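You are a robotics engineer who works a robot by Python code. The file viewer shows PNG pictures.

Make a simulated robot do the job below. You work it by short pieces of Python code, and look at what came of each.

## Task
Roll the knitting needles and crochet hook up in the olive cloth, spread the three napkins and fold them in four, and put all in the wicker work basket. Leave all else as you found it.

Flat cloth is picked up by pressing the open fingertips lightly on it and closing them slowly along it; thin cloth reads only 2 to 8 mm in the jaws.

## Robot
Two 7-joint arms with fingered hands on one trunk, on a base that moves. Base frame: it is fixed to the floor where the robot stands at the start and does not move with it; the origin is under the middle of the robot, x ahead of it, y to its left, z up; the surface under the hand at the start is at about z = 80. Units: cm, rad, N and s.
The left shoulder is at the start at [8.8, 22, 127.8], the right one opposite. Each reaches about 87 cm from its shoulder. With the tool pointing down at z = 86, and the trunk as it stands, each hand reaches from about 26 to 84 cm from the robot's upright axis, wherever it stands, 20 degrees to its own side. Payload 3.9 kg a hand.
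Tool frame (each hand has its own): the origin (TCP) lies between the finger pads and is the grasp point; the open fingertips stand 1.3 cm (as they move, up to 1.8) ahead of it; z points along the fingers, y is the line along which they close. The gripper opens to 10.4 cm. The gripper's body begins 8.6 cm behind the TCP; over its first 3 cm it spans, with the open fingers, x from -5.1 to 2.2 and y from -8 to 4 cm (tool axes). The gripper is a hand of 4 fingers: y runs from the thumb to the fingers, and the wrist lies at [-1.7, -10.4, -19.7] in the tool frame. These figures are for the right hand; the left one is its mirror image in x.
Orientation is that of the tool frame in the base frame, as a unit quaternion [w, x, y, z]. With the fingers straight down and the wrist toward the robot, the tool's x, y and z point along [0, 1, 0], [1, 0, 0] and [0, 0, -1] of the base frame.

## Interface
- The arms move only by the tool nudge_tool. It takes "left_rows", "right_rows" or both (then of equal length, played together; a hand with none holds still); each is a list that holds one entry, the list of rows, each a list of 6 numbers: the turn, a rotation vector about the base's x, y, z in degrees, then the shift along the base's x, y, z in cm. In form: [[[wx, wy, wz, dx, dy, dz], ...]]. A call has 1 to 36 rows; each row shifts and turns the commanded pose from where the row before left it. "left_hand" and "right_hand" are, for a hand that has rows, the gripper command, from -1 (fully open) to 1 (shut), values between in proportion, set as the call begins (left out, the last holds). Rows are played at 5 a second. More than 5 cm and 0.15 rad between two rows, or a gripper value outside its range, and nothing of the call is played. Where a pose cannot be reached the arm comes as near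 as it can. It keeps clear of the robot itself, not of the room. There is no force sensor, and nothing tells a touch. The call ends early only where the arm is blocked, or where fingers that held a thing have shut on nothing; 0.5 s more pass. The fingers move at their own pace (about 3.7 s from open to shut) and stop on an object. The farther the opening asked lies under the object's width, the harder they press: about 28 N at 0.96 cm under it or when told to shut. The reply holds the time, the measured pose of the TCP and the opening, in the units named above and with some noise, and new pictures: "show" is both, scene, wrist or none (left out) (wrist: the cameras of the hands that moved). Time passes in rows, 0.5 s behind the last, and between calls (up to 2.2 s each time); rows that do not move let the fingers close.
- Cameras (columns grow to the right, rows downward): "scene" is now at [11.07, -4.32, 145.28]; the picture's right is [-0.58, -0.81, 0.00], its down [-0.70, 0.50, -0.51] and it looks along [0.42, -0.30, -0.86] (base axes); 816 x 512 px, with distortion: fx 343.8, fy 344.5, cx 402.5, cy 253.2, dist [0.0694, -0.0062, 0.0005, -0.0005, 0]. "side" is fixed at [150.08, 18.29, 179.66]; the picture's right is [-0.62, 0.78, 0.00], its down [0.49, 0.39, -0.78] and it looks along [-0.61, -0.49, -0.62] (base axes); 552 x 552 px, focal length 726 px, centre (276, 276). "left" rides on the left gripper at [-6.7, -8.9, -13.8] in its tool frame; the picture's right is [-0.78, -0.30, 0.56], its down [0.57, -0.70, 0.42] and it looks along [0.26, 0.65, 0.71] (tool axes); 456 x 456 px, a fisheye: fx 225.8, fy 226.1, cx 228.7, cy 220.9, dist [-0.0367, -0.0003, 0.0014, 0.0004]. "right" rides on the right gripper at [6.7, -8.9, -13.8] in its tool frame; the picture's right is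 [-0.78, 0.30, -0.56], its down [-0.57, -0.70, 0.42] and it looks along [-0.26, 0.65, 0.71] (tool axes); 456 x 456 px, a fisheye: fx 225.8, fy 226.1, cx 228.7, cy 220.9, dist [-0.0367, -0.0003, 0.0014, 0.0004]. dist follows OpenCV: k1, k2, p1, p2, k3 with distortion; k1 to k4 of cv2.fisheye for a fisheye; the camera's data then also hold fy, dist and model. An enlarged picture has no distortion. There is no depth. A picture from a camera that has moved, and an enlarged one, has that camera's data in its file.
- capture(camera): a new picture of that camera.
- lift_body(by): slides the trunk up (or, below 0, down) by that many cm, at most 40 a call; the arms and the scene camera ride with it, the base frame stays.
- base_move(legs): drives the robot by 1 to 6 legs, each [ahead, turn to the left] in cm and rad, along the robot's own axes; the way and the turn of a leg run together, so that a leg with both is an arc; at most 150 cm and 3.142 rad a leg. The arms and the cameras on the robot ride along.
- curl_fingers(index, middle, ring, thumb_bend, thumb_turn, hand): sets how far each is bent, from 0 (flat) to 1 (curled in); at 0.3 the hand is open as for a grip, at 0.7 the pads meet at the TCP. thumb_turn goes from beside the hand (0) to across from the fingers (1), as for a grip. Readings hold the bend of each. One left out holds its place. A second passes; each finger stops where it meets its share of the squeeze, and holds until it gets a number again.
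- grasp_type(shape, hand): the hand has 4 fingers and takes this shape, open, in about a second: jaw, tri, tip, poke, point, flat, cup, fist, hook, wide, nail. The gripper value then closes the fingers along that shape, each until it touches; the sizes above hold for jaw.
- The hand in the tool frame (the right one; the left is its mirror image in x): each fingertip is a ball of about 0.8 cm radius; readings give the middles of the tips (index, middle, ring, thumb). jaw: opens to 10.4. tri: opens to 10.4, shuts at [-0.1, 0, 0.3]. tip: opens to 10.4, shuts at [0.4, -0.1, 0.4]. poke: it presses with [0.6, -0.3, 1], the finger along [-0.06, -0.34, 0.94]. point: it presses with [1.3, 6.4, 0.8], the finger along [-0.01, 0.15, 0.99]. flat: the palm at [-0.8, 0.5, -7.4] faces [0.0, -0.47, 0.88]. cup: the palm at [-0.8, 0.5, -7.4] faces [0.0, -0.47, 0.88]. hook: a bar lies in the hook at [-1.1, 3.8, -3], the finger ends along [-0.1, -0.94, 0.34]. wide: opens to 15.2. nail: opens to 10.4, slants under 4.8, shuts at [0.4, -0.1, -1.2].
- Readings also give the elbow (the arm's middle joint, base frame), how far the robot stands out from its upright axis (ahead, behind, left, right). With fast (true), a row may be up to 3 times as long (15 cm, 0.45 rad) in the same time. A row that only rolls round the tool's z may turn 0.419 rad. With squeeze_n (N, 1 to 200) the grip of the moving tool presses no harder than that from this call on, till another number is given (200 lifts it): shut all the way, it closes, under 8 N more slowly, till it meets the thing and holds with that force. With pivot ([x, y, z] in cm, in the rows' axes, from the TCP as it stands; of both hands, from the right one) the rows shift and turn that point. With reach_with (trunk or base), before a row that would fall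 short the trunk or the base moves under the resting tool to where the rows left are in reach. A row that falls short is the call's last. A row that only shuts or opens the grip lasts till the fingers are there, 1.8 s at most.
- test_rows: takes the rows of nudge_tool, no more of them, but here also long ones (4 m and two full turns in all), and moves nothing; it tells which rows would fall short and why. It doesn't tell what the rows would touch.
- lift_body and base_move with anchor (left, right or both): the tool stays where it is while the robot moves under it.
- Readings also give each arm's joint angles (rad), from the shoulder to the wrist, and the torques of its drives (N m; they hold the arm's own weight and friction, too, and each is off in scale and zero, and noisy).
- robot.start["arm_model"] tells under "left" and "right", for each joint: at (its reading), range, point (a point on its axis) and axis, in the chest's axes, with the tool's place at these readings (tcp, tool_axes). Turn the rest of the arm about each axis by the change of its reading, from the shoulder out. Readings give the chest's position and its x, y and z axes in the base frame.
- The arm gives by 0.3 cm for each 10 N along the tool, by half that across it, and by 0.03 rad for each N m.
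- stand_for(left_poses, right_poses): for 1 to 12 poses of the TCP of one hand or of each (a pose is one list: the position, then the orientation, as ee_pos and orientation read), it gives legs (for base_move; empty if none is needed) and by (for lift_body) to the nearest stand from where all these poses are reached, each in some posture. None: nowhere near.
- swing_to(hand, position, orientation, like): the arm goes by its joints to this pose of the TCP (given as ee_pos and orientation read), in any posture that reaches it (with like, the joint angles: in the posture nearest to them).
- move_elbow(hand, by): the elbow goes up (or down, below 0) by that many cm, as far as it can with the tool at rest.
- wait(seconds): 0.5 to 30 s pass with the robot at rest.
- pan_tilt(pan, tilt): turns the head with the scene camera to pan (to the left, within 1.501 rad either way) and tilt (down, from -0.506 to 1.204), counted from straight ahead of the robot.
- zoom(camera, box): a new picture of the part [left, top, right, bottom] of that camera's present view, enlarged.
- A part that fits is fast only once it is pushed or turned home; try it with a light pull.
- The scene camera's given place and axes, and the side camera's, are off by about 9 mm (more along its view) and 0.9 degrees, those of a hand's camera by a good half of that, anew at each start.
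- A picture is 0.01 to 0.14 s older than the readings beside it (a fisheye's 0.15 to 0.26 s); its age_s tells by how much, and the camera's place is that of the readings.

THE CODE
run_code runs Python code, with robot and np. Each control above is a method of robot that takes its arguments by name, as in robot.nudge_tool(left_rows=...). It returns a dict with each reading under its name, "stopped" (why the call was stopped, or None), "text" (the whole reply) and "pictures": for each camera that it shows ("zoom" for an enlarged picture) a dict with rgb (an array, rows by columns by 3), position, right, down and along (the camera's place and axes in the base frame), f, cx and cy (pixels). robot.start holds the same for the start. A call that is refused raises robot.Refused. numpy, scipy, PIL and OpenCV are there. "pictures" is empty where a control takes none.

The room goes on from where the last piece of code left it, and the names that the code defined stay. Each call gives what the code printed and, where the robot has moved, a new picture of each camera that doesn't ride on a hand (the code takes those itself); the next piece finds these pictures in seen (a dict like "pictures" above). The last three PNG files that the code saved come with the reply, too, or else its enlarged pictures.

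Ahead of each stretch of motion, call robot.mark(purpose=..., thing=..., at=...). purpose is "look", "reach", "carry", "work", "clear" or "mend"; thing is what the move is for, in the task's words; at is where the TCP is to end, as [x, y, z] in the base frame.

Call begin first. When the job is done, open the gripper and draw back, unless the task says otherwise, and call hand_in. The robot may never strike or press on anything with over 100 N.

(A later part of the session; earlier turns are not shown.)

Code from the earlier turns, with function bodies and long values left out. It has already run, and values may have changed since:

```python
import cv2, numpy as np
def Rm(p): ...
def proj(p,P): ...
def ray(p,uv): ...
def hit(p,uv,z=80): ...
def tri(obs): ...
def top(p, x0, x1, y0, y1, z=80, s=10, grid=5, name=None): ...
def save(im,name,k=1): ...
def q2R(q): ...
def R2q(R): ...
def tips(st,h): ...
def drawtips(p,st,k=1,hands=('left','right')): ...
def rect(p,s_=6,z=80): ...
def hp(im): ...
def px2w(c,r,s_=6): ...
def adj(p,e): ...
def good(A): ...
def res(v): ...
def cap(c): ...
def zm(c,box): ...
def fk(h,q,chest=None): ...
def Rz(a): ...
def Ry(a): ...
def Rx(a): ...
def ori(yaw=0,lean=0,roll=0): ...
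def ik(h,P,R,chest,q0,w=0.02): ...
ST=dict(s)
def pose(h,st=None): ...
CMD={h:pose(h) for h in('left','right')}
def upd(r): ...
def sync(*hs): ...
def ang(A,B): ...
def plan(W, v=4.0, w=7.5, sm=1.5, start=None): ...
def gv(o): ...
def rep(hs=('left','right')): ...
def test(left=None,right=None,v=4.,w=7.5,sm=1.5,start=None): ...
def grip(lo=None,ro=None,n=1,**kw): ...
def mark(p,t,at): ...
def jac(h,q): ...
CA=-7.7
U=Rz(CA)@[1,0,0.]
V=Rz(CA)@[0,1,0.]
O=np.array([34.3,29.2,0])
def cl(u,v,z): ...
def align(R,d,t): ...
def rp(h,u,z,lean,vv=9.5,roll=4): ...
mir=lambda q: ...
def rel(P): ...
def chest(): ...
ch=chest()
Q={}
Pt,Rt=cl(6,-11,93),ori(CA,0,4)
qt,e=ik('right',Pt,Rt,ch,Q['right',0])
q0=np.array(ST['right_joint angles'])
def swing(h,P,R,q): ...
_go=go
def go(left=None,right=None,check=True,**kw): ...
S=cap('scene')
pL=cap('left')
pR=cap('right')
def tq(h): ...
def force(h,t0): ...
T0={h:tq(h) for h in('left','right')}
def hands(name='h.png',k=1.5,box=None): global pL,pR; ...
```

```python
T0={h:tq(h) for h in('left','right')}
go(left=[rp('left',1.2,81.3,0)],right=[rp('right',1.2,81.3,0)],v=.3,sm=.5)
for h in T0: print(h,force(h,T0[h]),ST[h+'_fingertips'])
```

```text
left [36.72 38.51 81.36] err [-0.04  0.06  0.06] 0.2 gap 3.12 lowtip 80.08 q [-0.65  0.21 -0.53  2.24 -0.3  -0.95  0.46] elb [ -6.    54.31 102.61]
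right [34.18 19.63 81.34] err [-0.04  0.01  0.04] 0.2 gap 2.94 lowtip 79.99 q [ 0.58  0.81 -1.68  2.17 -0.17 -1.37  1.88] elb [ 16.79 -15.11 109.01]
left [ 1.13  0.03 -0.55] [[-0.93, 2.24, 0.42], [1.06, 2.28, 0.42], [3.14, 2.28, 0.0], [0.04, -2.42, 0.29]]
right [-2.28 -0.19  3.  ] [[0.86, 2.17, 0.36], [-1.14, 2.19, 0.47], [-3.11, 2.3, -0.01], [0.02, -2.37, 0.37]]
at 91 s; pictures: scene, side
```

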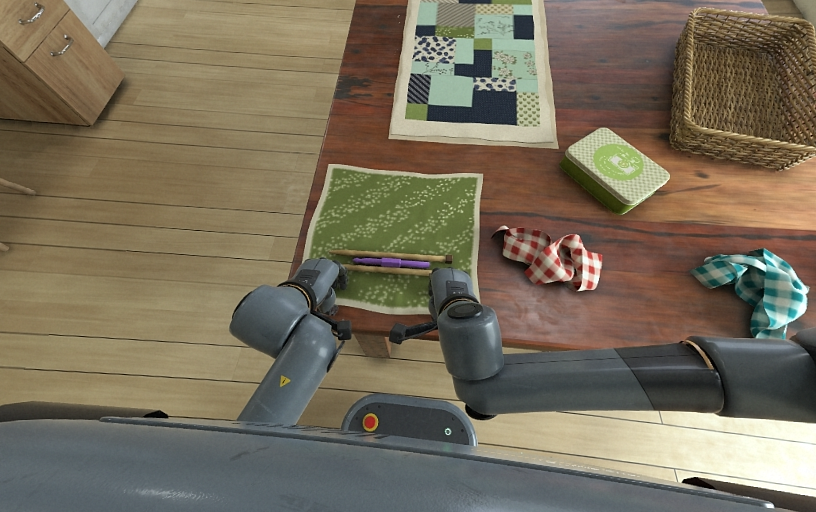

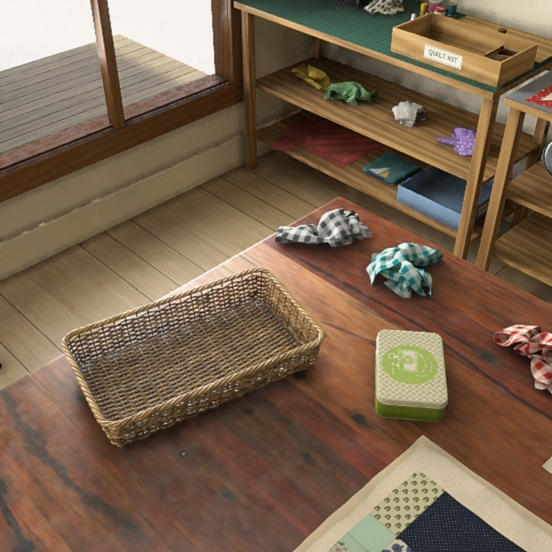

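```python
go(left=[rp('left',1.2,80.95,0)],right=[rp('right',1.2,81.05,0)],v=.3,sm=.5)
for h in T0: print(h,force(h,T0[h]),ST[h+'_fingertips'])
```

```text
left [36.8  38.46 81.25] err [0.04 0.01 0.3 ] 0.5 gap 3.0 lowtip 80.08 q [-0.65  0.21 -0.53  2.23 -0.3  -0.94  0.46] elb [ -5.91  54.19 102.5 ]
right [34.19 19.58 81.24] err [-0.03 -0.04  0.19] 0.4 gap 3.0 lowtip 80.06 q [ 0.58  0.81 -1.68  2.16 -0.19 -1.37  1.88] elb [ 16.7  -15.01 108.91]
left [1.37 0.76 3.54] [[-0.88, 2.04, 0.24], [1.1, 2.16, 0.31], [3.19, 1.77, 0.04], [-0.07, -1.95, 0.13]]
right [0.97 0.36 5.11] [[0.86, 2.17, 0.36], [-1.12, 2.2, 0.25], [-3.11, 2.3, -0.01], [0.02, -2.37, 0.37]]
at 92 s; pictures: scene, side
```

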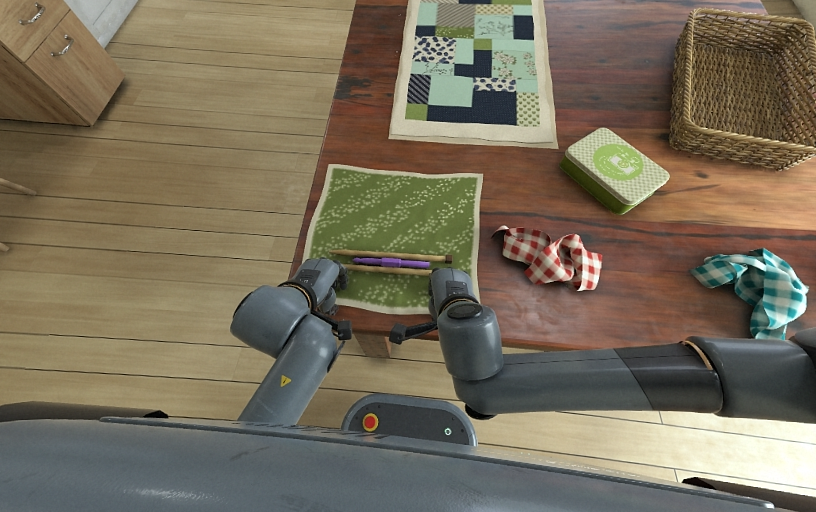

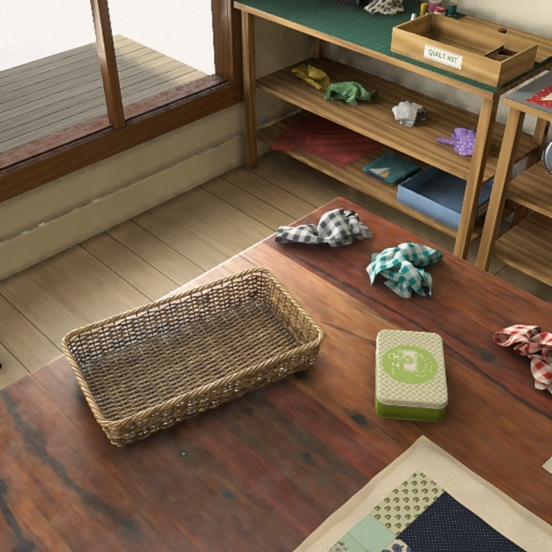

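```python
mark('work','olive cloth',cl(12,0,84))
go(left=[rp('left',1.5,81.1,0)],right=[rp('right',1.5,81.1,0)],lo=0,ro=0,v=.1,squeeze_n=7,post=6)
for h in T0: print(h,force(h,T0[h]),ST[h+'_fingertips'])
hands(k=2.4,box=[130,110,430,400])
```

```text
left [36.98 38.34 81.34] err [-0.08 -0.07  0.24] 0.1 gap 0.0 lowtip 80.06 q [-0.64  0.21 -0.53  2.23 -0.29 -0.95  0.46] elb [ -5.6   54.19 102.3 ]
right [34.37 19.69 81.27] err [-0.14  0.11  0.17] 0.3 gap 0.0 lowtip 79.97 q [ 0.58  0.81 -1.67  2.16 -0.18 -1.36  1.88] elb [ 16.8  -15.01 108.9 ]
left [ 0.87 -0.86  1.83] [[-0.76, 0.32, 0.53], [1.12, 0.17, 0.4], [2.89, 0.03, 0.14], [0.06, -0.54, 0.32]]
right [-2.75 -0.26  6.23] [[0.76, 0.47, 0.56], [-1.14, 0.39, 0.39], [-2.84, -0.03, -0.01], [-0.08, -0.84, 0.48]]
at 97 s; pictures: scene, side, h.png
```

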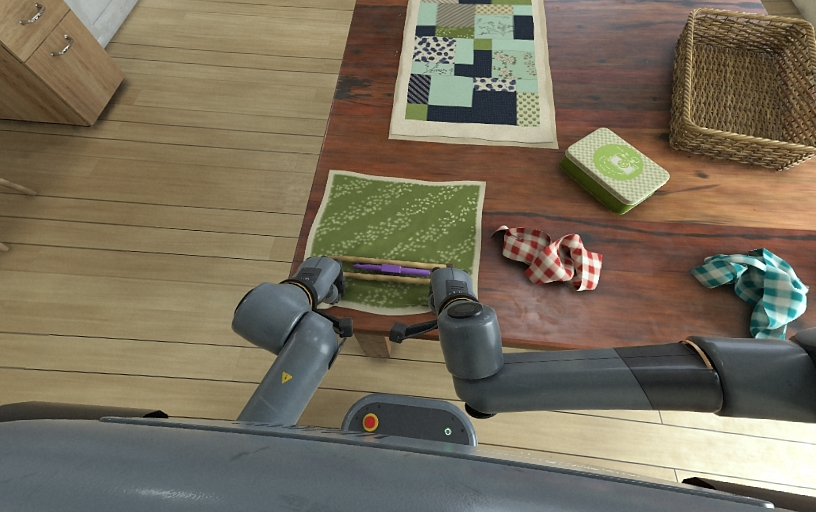

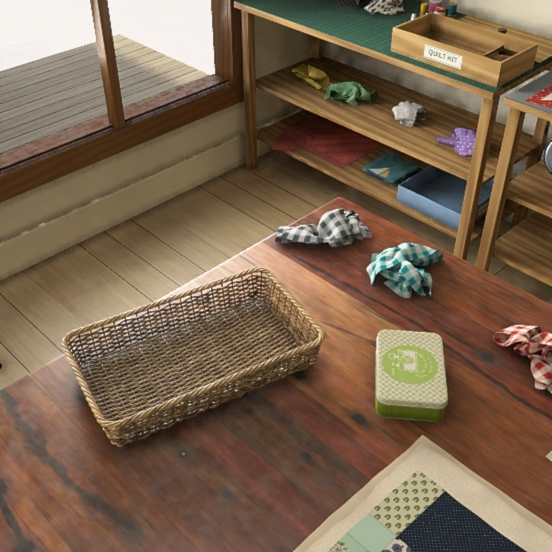

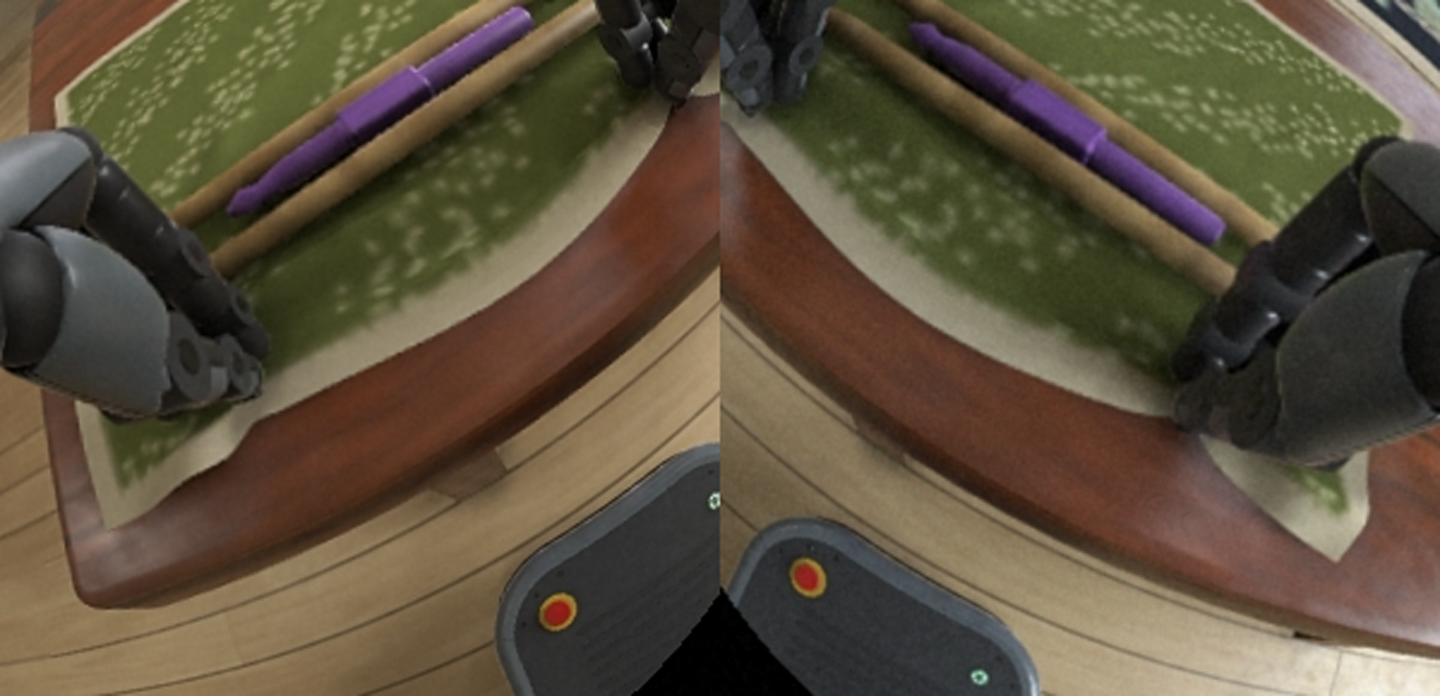

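```python
go(left=[rp('left',2.0,84,5)],right=[rp('right',2.0,84,5)],v=.8,squeeze_n=15)
for h in T0: print(h,ST[h+'_fingertips'])
hands(k=2.4,box=[130,110,430,400])
save(zm('scene',[280,220,500,350])['rgb'],'z1.png')
```

```text
left [37.51 38.37 84.1 ] err [-0.04  0.02  0.1 ] 0.2 gap 0.0 lowtip 82.81 q [-0.55  0.2  -0.51  2.3  -0.21 -1.19  0.42] elb [ -3.21  54.1  101.  ]
right [34.98 19.5  83.96] err [-0.03 -0.02 -0.04] 0.5 gap 0.0 lowtip 82.67 q [ 0.62  0.84 -1.6   2.25  0.   -1.4   1.8 ] elb [ 17.69 -15.6  110.09]
left [[-0.67, 0.54, 0.42], [1.11, 0.49, 0.37], [2.98, 0.41, 0.05], [0.06, -0.54, 0.32]]
right [[0.64, 0.68, 0.41], [-1.14, 0.39, 0.39], [-2.84, -0.03, -0.01], [-0.1, -0.52, 0.32]]
at 101 s; pictures: scene, side, h.png, z1.png
```

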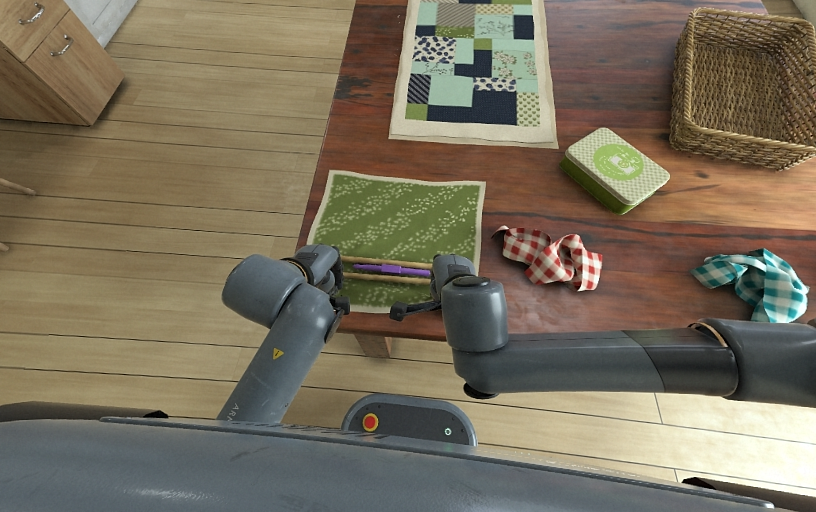

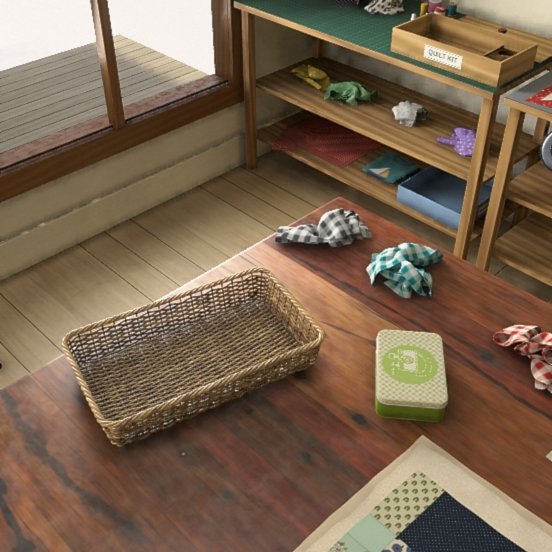

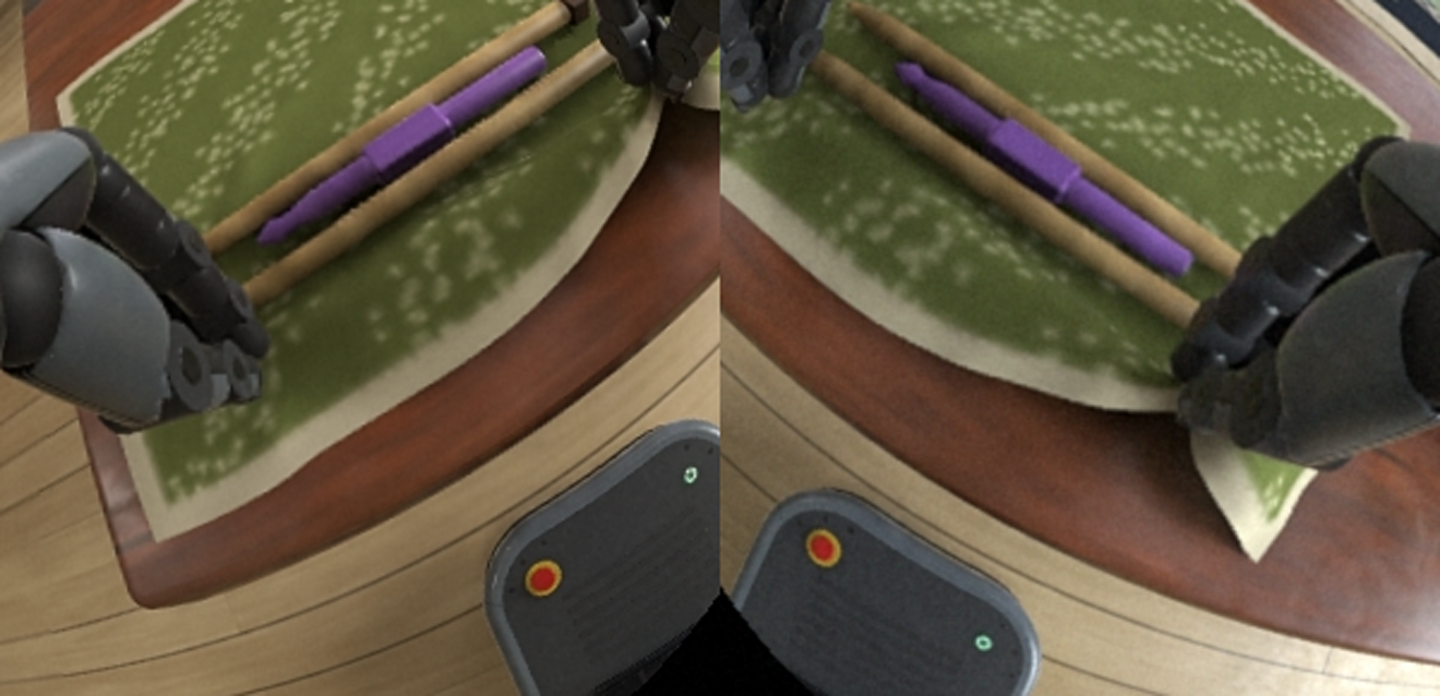

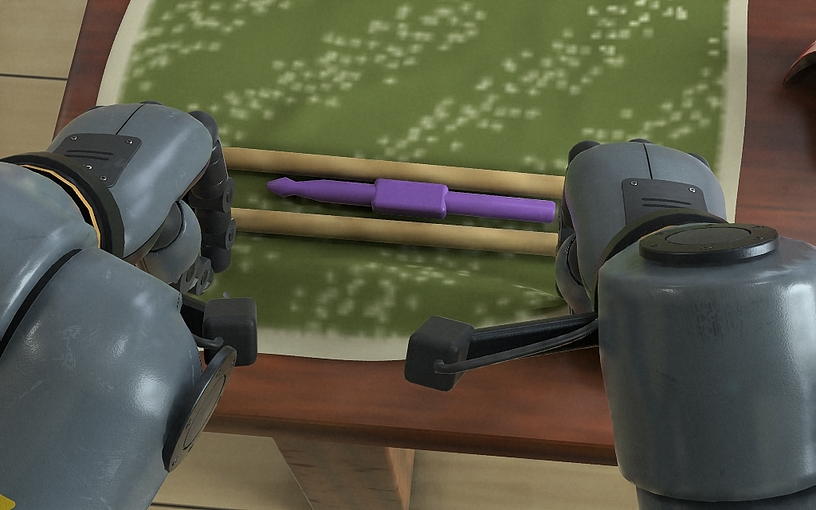

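```python
save(np.hstack([top(q,25,55,5,52,z=80.2,s=15) for q in (pL,pR)]),'t1.png')
```

```text
at 101 s; pictures: t1.png
```

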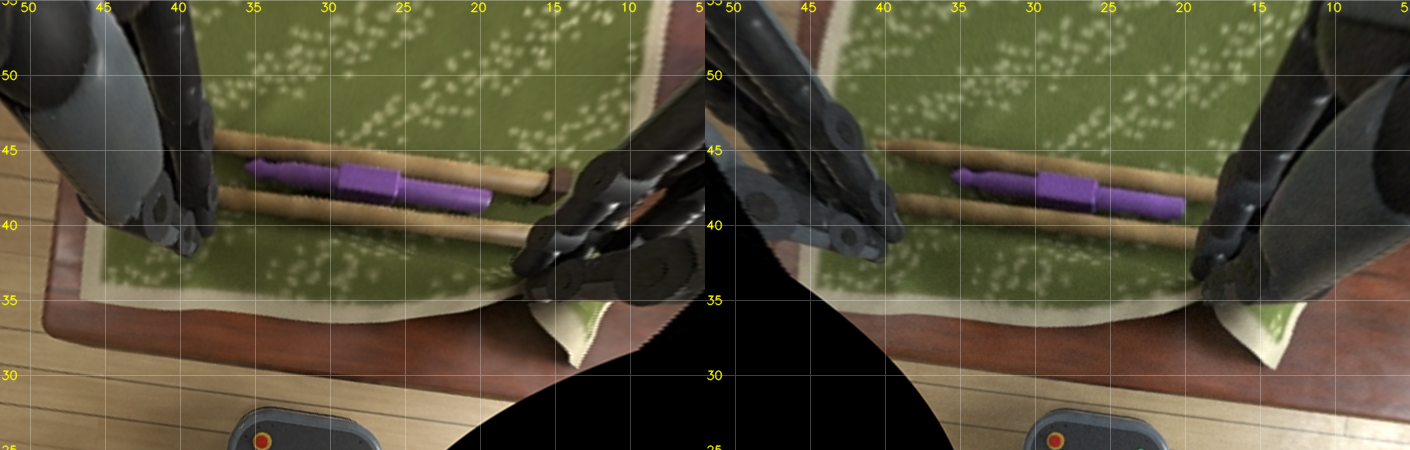

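```python
mark('mend','olive cloth',cl(1.4,9.5,81.1))
go(left=[rp('left',1.4,83,-3)],lo=3.0,v=.3,w=1.5,post=2,squeeze_n=15,quiet=True)
T0['left']=tq('left')
go(left=[rp('left',1.4,81.7,-3),rp('left',1.4,81.05,-3)],v=[1,.35])
print(force('left',T0['left']),ST['left_fingertips'])
p1=cap('left')
grip(lo=0,n=10,squeeze_n=7)
print(force('left',T0['left']),ST['left_fingertips'])
p2=cap('left');save(np.hstack([q['rgb'][110:400,130:430] for q in(p1,p2)]),'h.png',2.4)
```

```text
left [37.01 38.41 81.27] err [ 0.05 -0.02  0.22] 0.2 gap 2.52 lowtip 80.04 q [-0.67  0.21 -0.53  2.22 -0.33 -0.86  0.47] elb [ -6.6   54.19 102.91]
[0.85 0.5  2.07] [[-0.77, 1.92, 0.29], [1.12, 1.94, 0.46], [3.14, 1.71, -0.04], [-0.05, -1.52, 0.1]]
left [37.   38.36 81.25] err [ 0.04 -0.07  0.2 ] 0.5 gap 0.66 lowtip 80.12 q [-0.68  0.21 -0.53  2.22 -0.34 -0.85  0.47] elb [ -6.7   54.11 102.99]
[2.27 0.41 1.73] [[-0.76, 0.93, 0.29], [1.19, 0.82, 0.3], [2.95, 0.58, 0.02], [-0.06, -0.55, 0.05]]
at 107 s; pictures: scene, side, h.png
```

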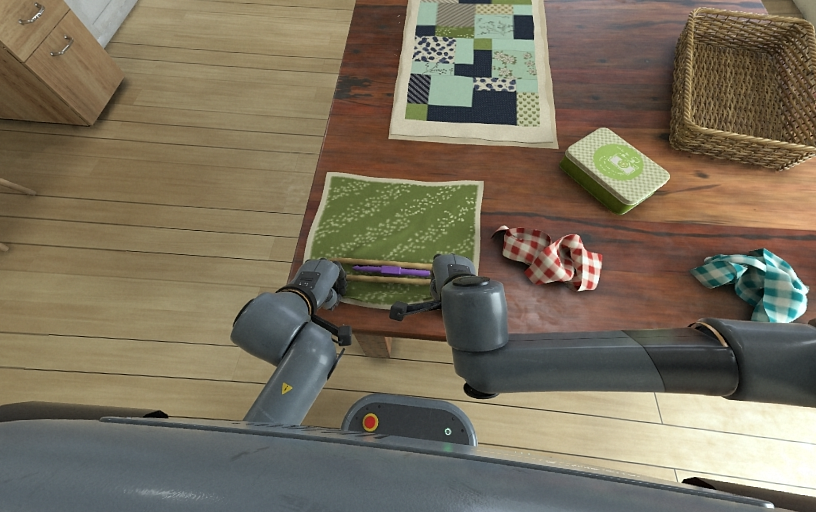

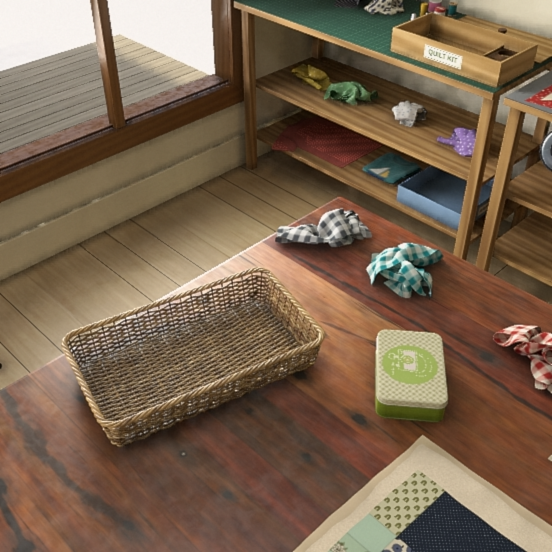

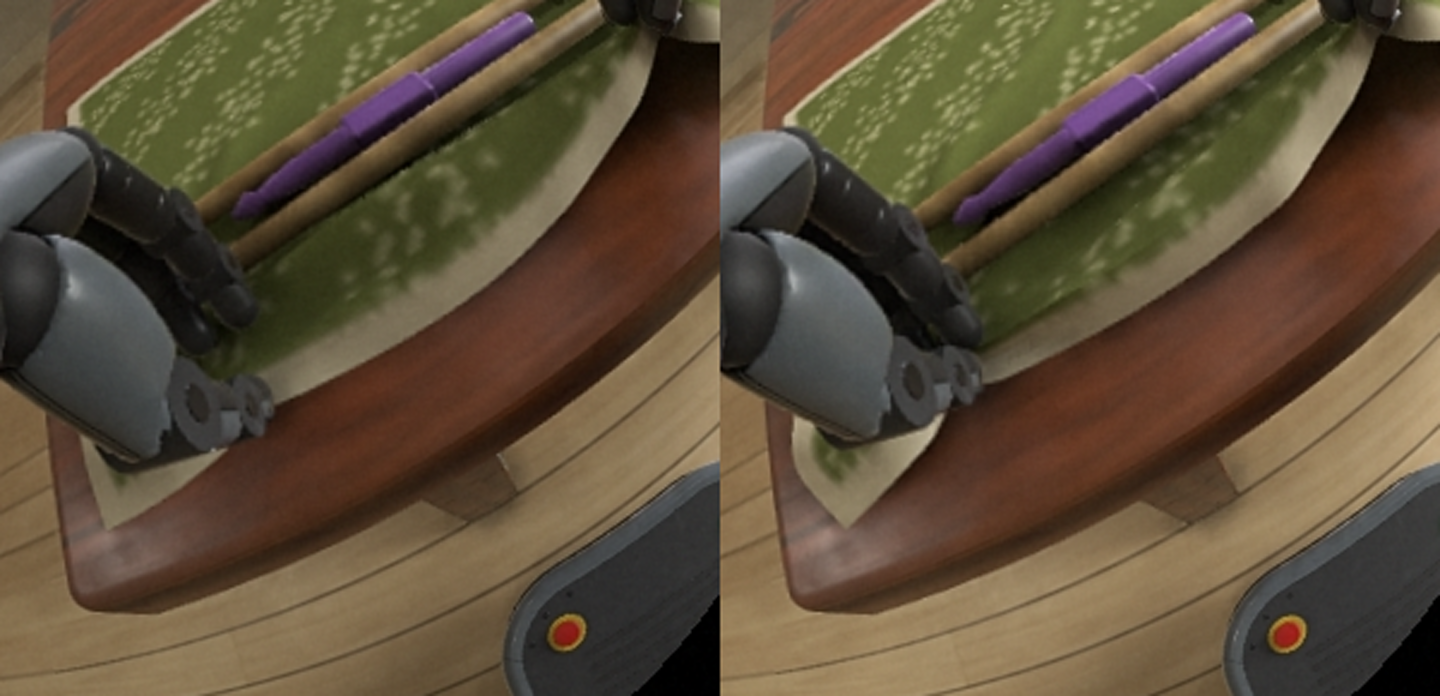

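```python
mark('work','olive cloth',cl(10,0,84.3))
def both(pts,vv=9.5,**kw):
    return go(left=[rp('left',*a,vv=vv) for a in pts],right=[rp('right',*a,vv=vv) for a in pts],**kw)
both([(2.2,84.1,6),(4.5,85.2,15),(7.5,85.2,25),(10,84.4,32)],vv=9.8,v=1.0,w=4,squeeze_n=15)
def look(box=[260,190,520,350]):
    global S
    hands(k=1.7,box=[60,20,456,400]);S=zm('scene',box);save(S['rgb'],'z1.png')
look()
```

```text
left [45.46 37.52 84.52] err [-0.06 -0.05  0.12] 0.4 gap 0.27 lowtip 82.96 q [ 0.07  0.21 -0.35  1.91  0.25 -1.79  0.49] elb [15.69 52.99 98.5 ]
right [42.85 18.22 84.39] err [-0.05  0.07 -0.01] 0.2 gap 0.0 lowtip 82.92 q [ 0.85  0.76 -1.33  1.93  0.92 -1.31  1.41] elb [ 24.09 -13.2  113.81]
at 110 s; pictures: scene, side, h.png, z1.png
```

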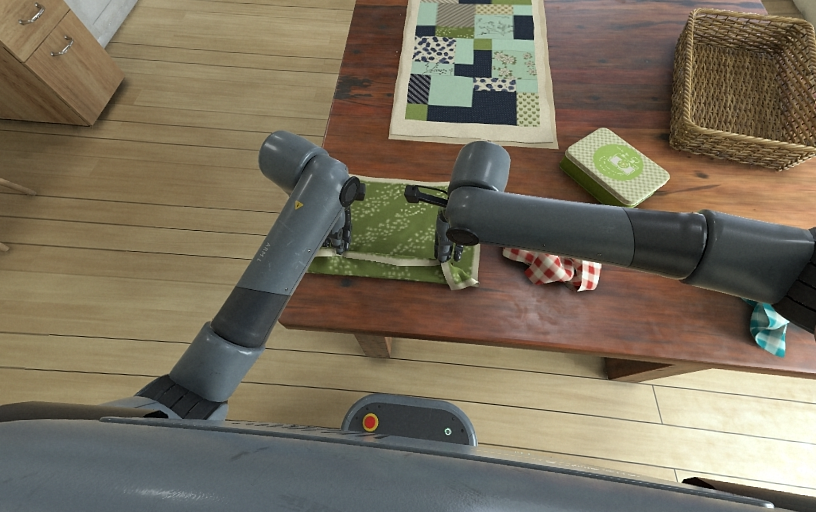

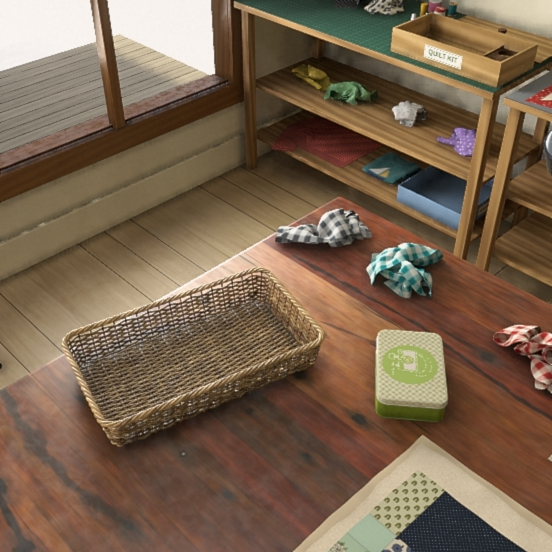

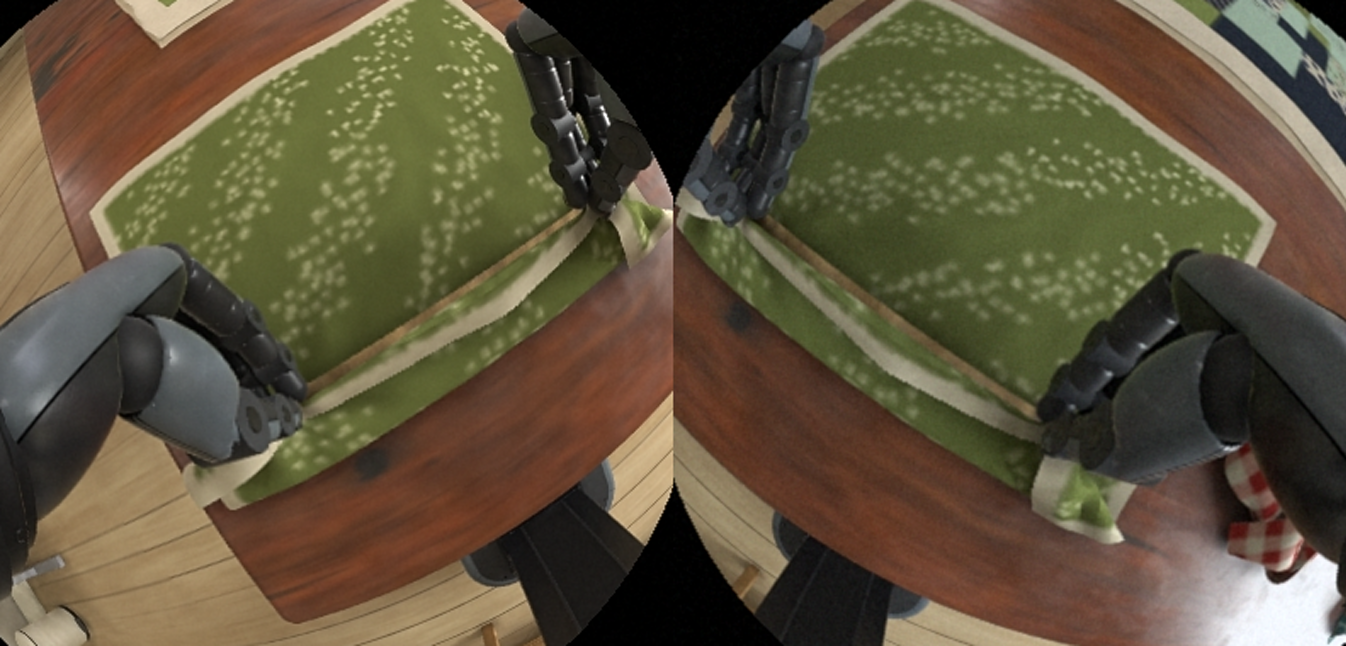

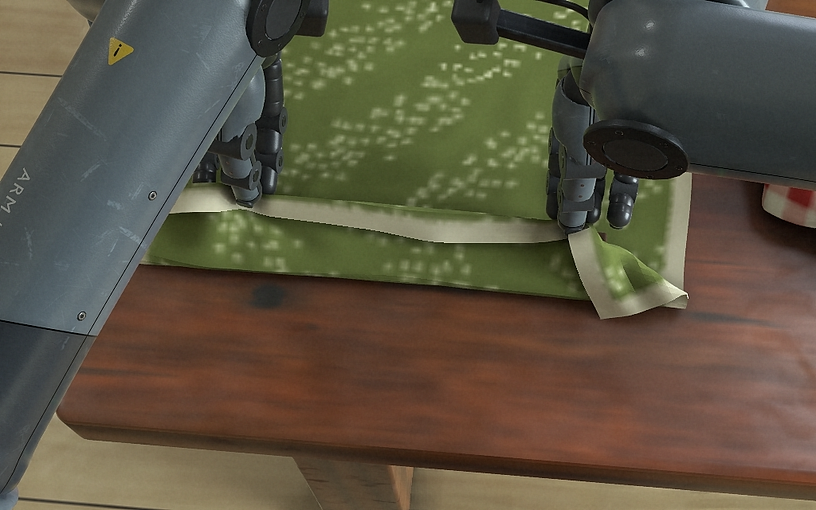

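```python
both([(12,83.8,32),(14,82.6,32)],vv=9.8,v=.7,w=4)
look()
save(np.hstack([top(q,30,62,5,52,z=81,s=15) for q in (pL,pR)]),'t1.png')
```

```text
left [49.41 36.97 82.61] err [-0.08 -0.07  0.01] 0.4 gap 0.27 lowtip 81.05 q [ 0.18  0.2  -0.34  1.73  0.28 -1.71  0.48] elb [18.88 52.1  99.2 ]
right [46.81 17.67 82.58] err [-0.05  0.06 -0.02] 0.3 gap 0.0 lowtip 81.11 q [ 0.87  0.69 -1.32  1.75  0.96 -1.26  1.31] elb [ 25.41 -11.31 113.31]
at 112 s; pictures: scene, side, h.png, z1.png, t1.png
```

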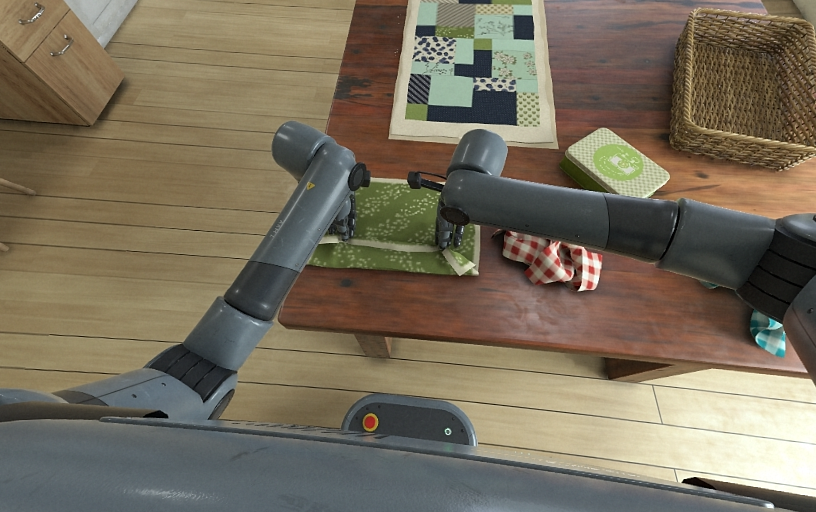

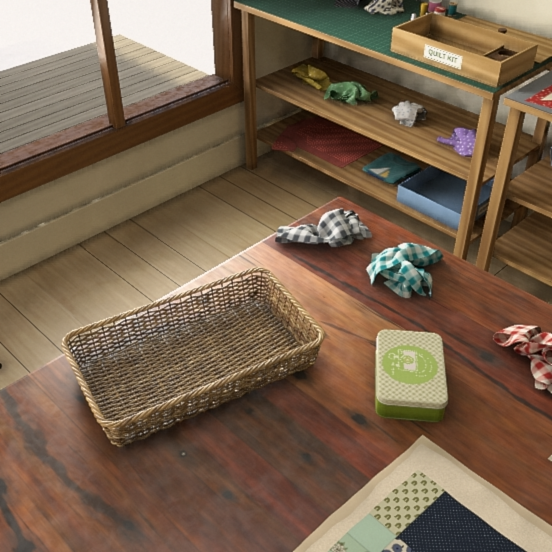

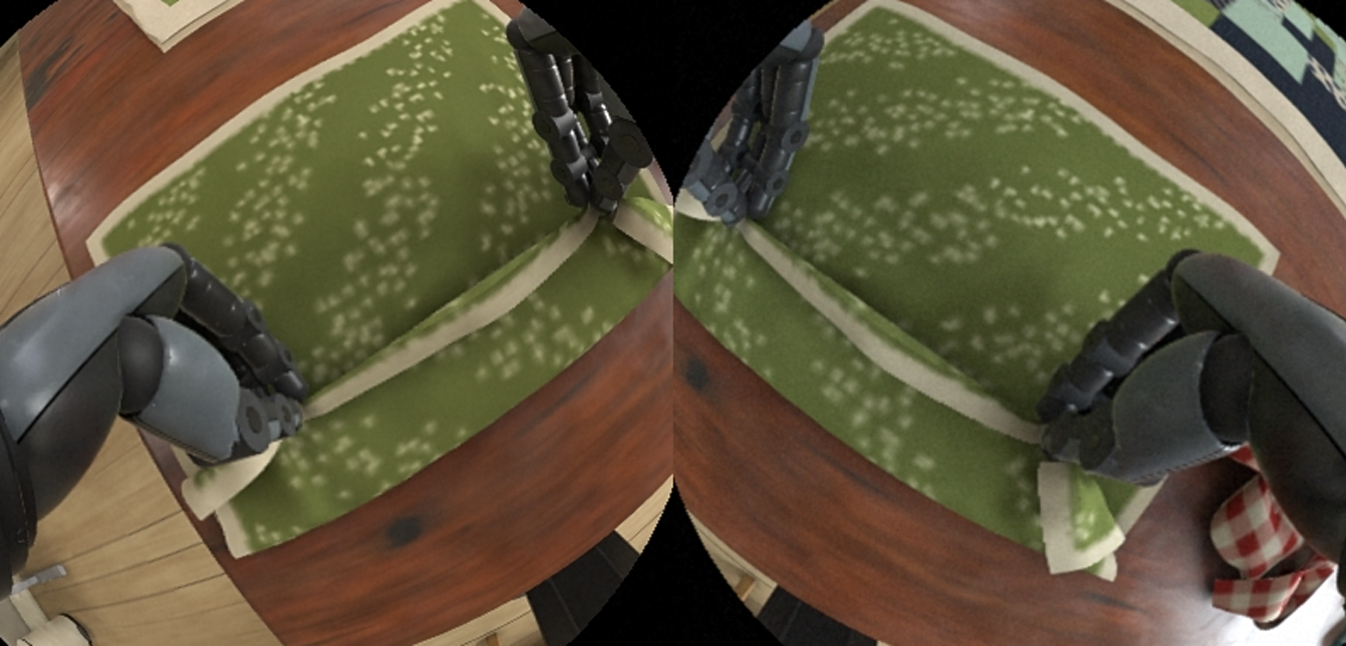

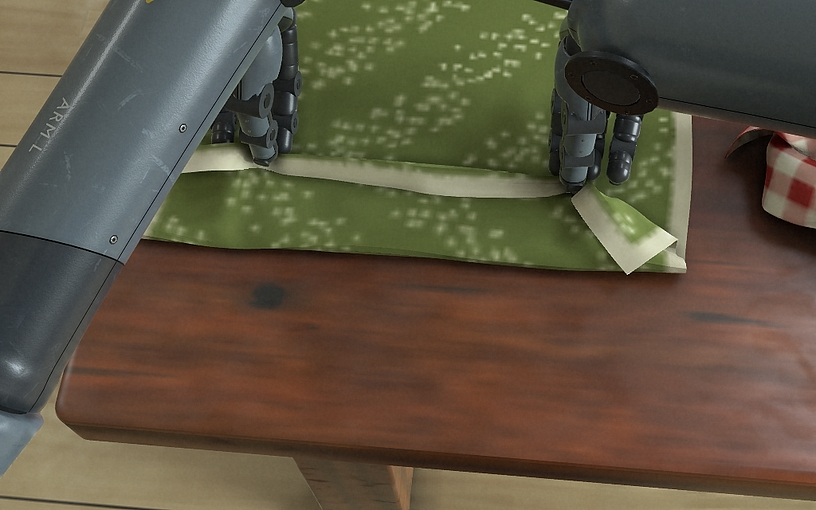

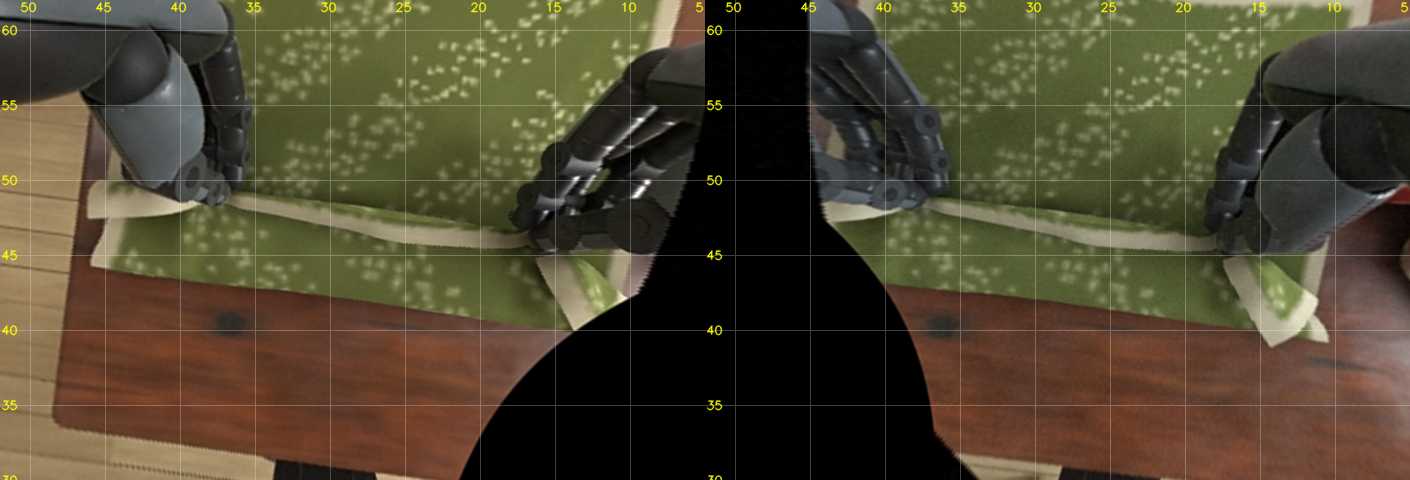

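```python
both([(15.2,82.0,25)],vv=9.8,v=.6,w=3,quiet=True)
mark('clear','olive cloth',cl(17,0,85))
both([(17.0,82.3,15),(17.6,83.2,10),(16.5,85.5,5)],vv=9.8,v=.55,w=3,lo=3.5,ro=3.5,squeeze_n=15)
look()
save(np.hstack([top(q,30,62,5,52,z=81,s=15) for q in (pL,pR)]),'t1.png')
```

```text
left [51.92 36.75 85.53] err [-0.04  0.05  0.03] 0.1 gap 3.36 lowtip 84.02 q [-0.03  0.26 -0.4   1.98  0.03 -1.32  0.5 ] elb [12.59 54.59 98.41]
right [49.34 17.3  85.42] err [ 0.    0.02 -0.08] 0.2 gap 3.57 lowtip 83.91 q [ 0.8   0.79 -1.41  1.95  0.34 -1.2   1.6 ] elb [ 22.8  -13.92 113.  ]
at 117 s; pictures: scene, side, h.png, z1.png, t1.png
```

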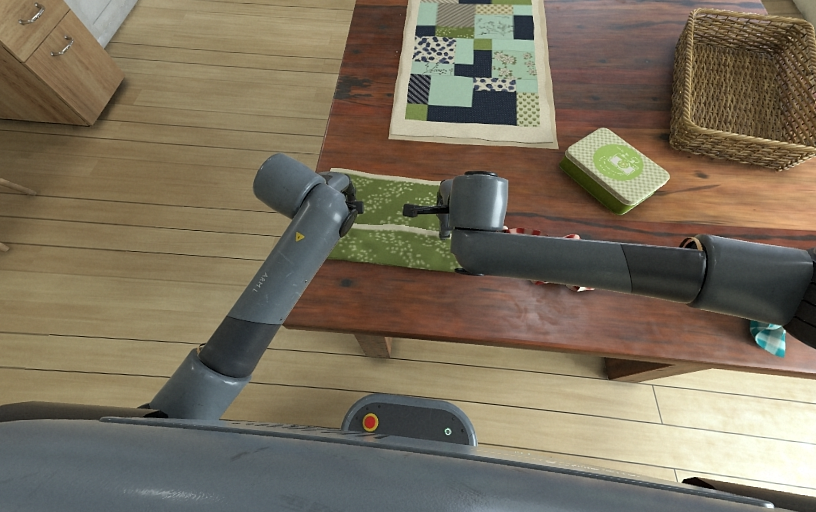

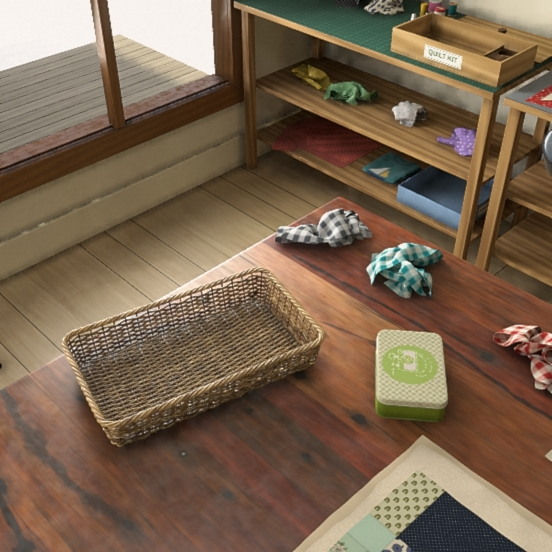

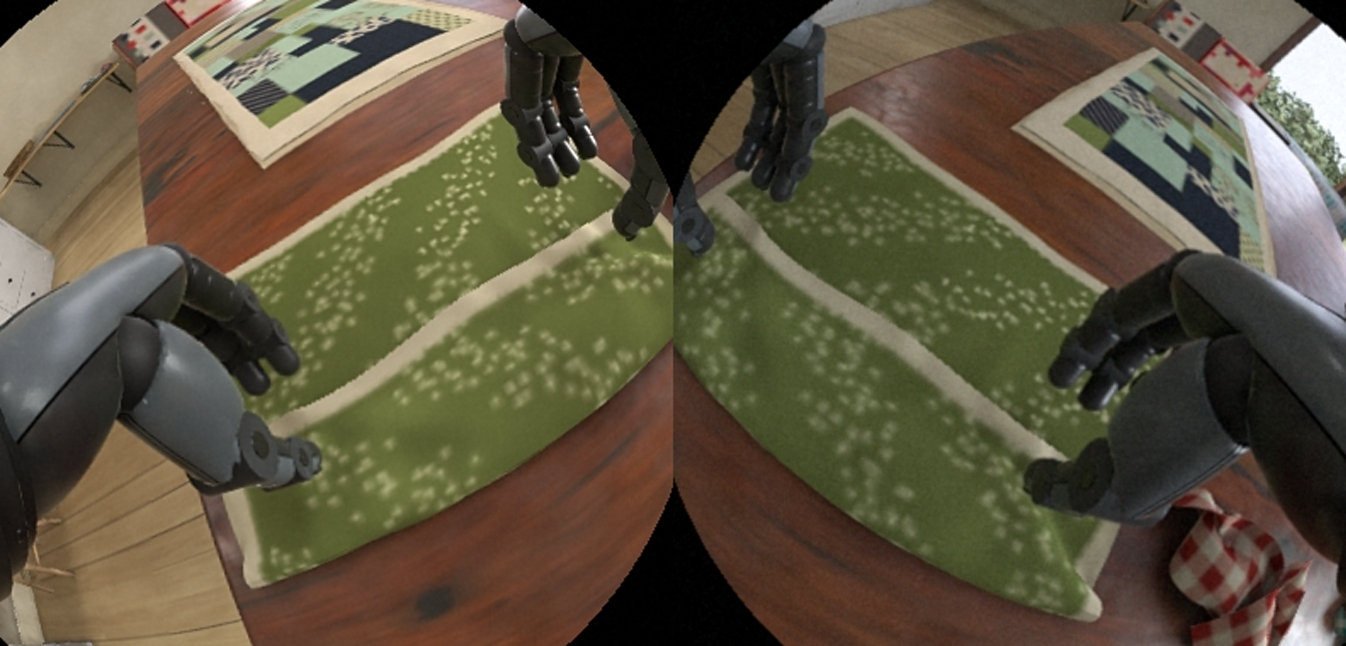

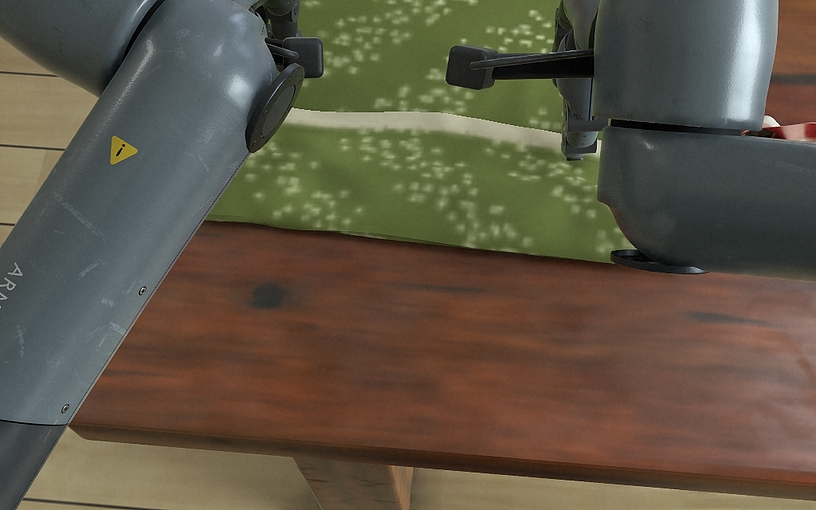

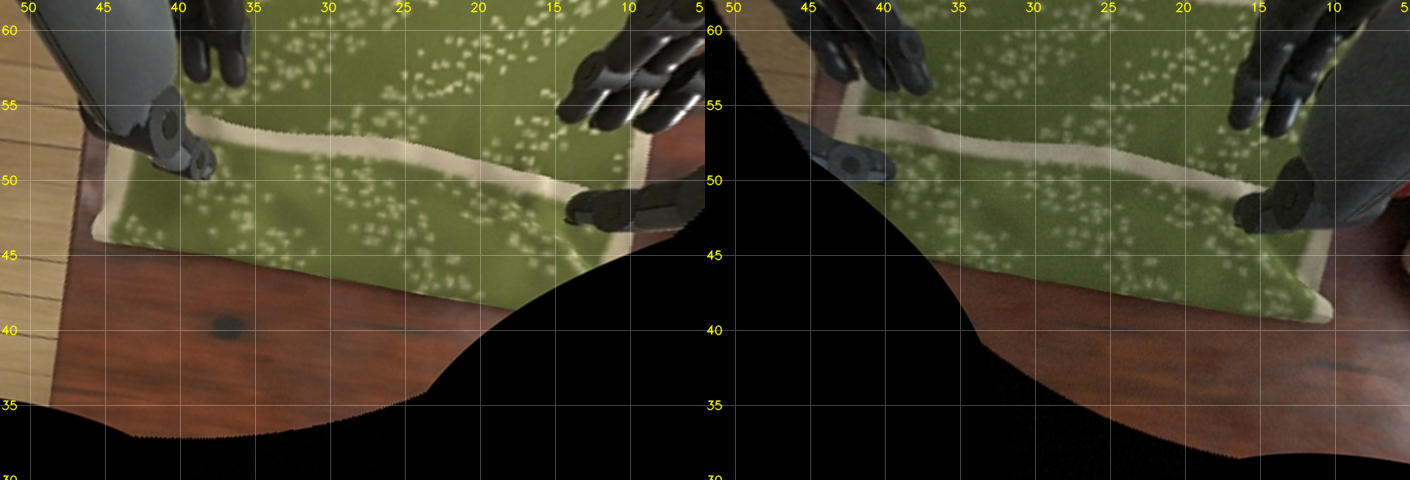

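```python
def topc(p,u0,u1,v0,v1,z=81,s_=20,grid=2,enh=False):
    us=u1-(np.arange(int((u1-u0)*s_))+.5)/s_;vs=v1-(np.arange(int((v1-v0)*s_))+.5)/s_
    A,B_=np.meshgrid(us,vs,indexing='ij');X=O+A[...,None]*U+B_[...,None]*V+[0,0,z]
    u=proj(p,X).astype(np.float32);im=cv2.remap(np.ascontiguousarray(p['rgb']),u[...,0],u[...,1],cv2.INTER_CUBIC)
    if enh:
        g=im[...,1].astype(np.float32)-.9*im[...,2];g=cv2.GaussianBlur(g,(0,0),2);m=(im[...,1].astype(int)-im[...,0]>4)&(im[...,1].astype(int)-im[...,2]>25)
        lo,hi=np.percentile(g[m],[2,99.5]);im=np.repeat((np.clip((g-lo)/(hi-lo),0,1)*255).astype(np.uint8)[...,None],3,-1)
    im=np.ascontiguousarray(im)
    for a in range(int(np.ceil(u0/grid))*grid,int(u1)+1,grid):
        r=int((u1-a)*s_);cv2.putText(im,str(a),(1,r+4),0,.4,(255,255,0),1,cv2.LINE_AA)
        for b in range(int(np.ceil(v0/grid))*grid,int(v1)+1,grid): cv2.circle(im,(int((v1-b)*s_),r),1,(255,80,255),-1)
    for b in range(int(np.ceil(v0/4))*4,int(v1)+1,4): cv2.putText(im,str(b),(int((v1-b)*s_)-8,11),0,.4,(255,255,0),1,cv2.LINE_AA)
    return im
zl=zm('left',[180,160,456,380]);zr=zm('right',[0,160,320,400])
save(np.vstack([np.hstack([topc(q,6,22,-20,20,z=81.5,s_=18,enh=e) for q in(zl,zr)]) for e in(0,1)]),'t1.png')
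save(zr['rgb'],'z1.png')
```

```text
at 117 s; pictures: t1.png, z1.png
```

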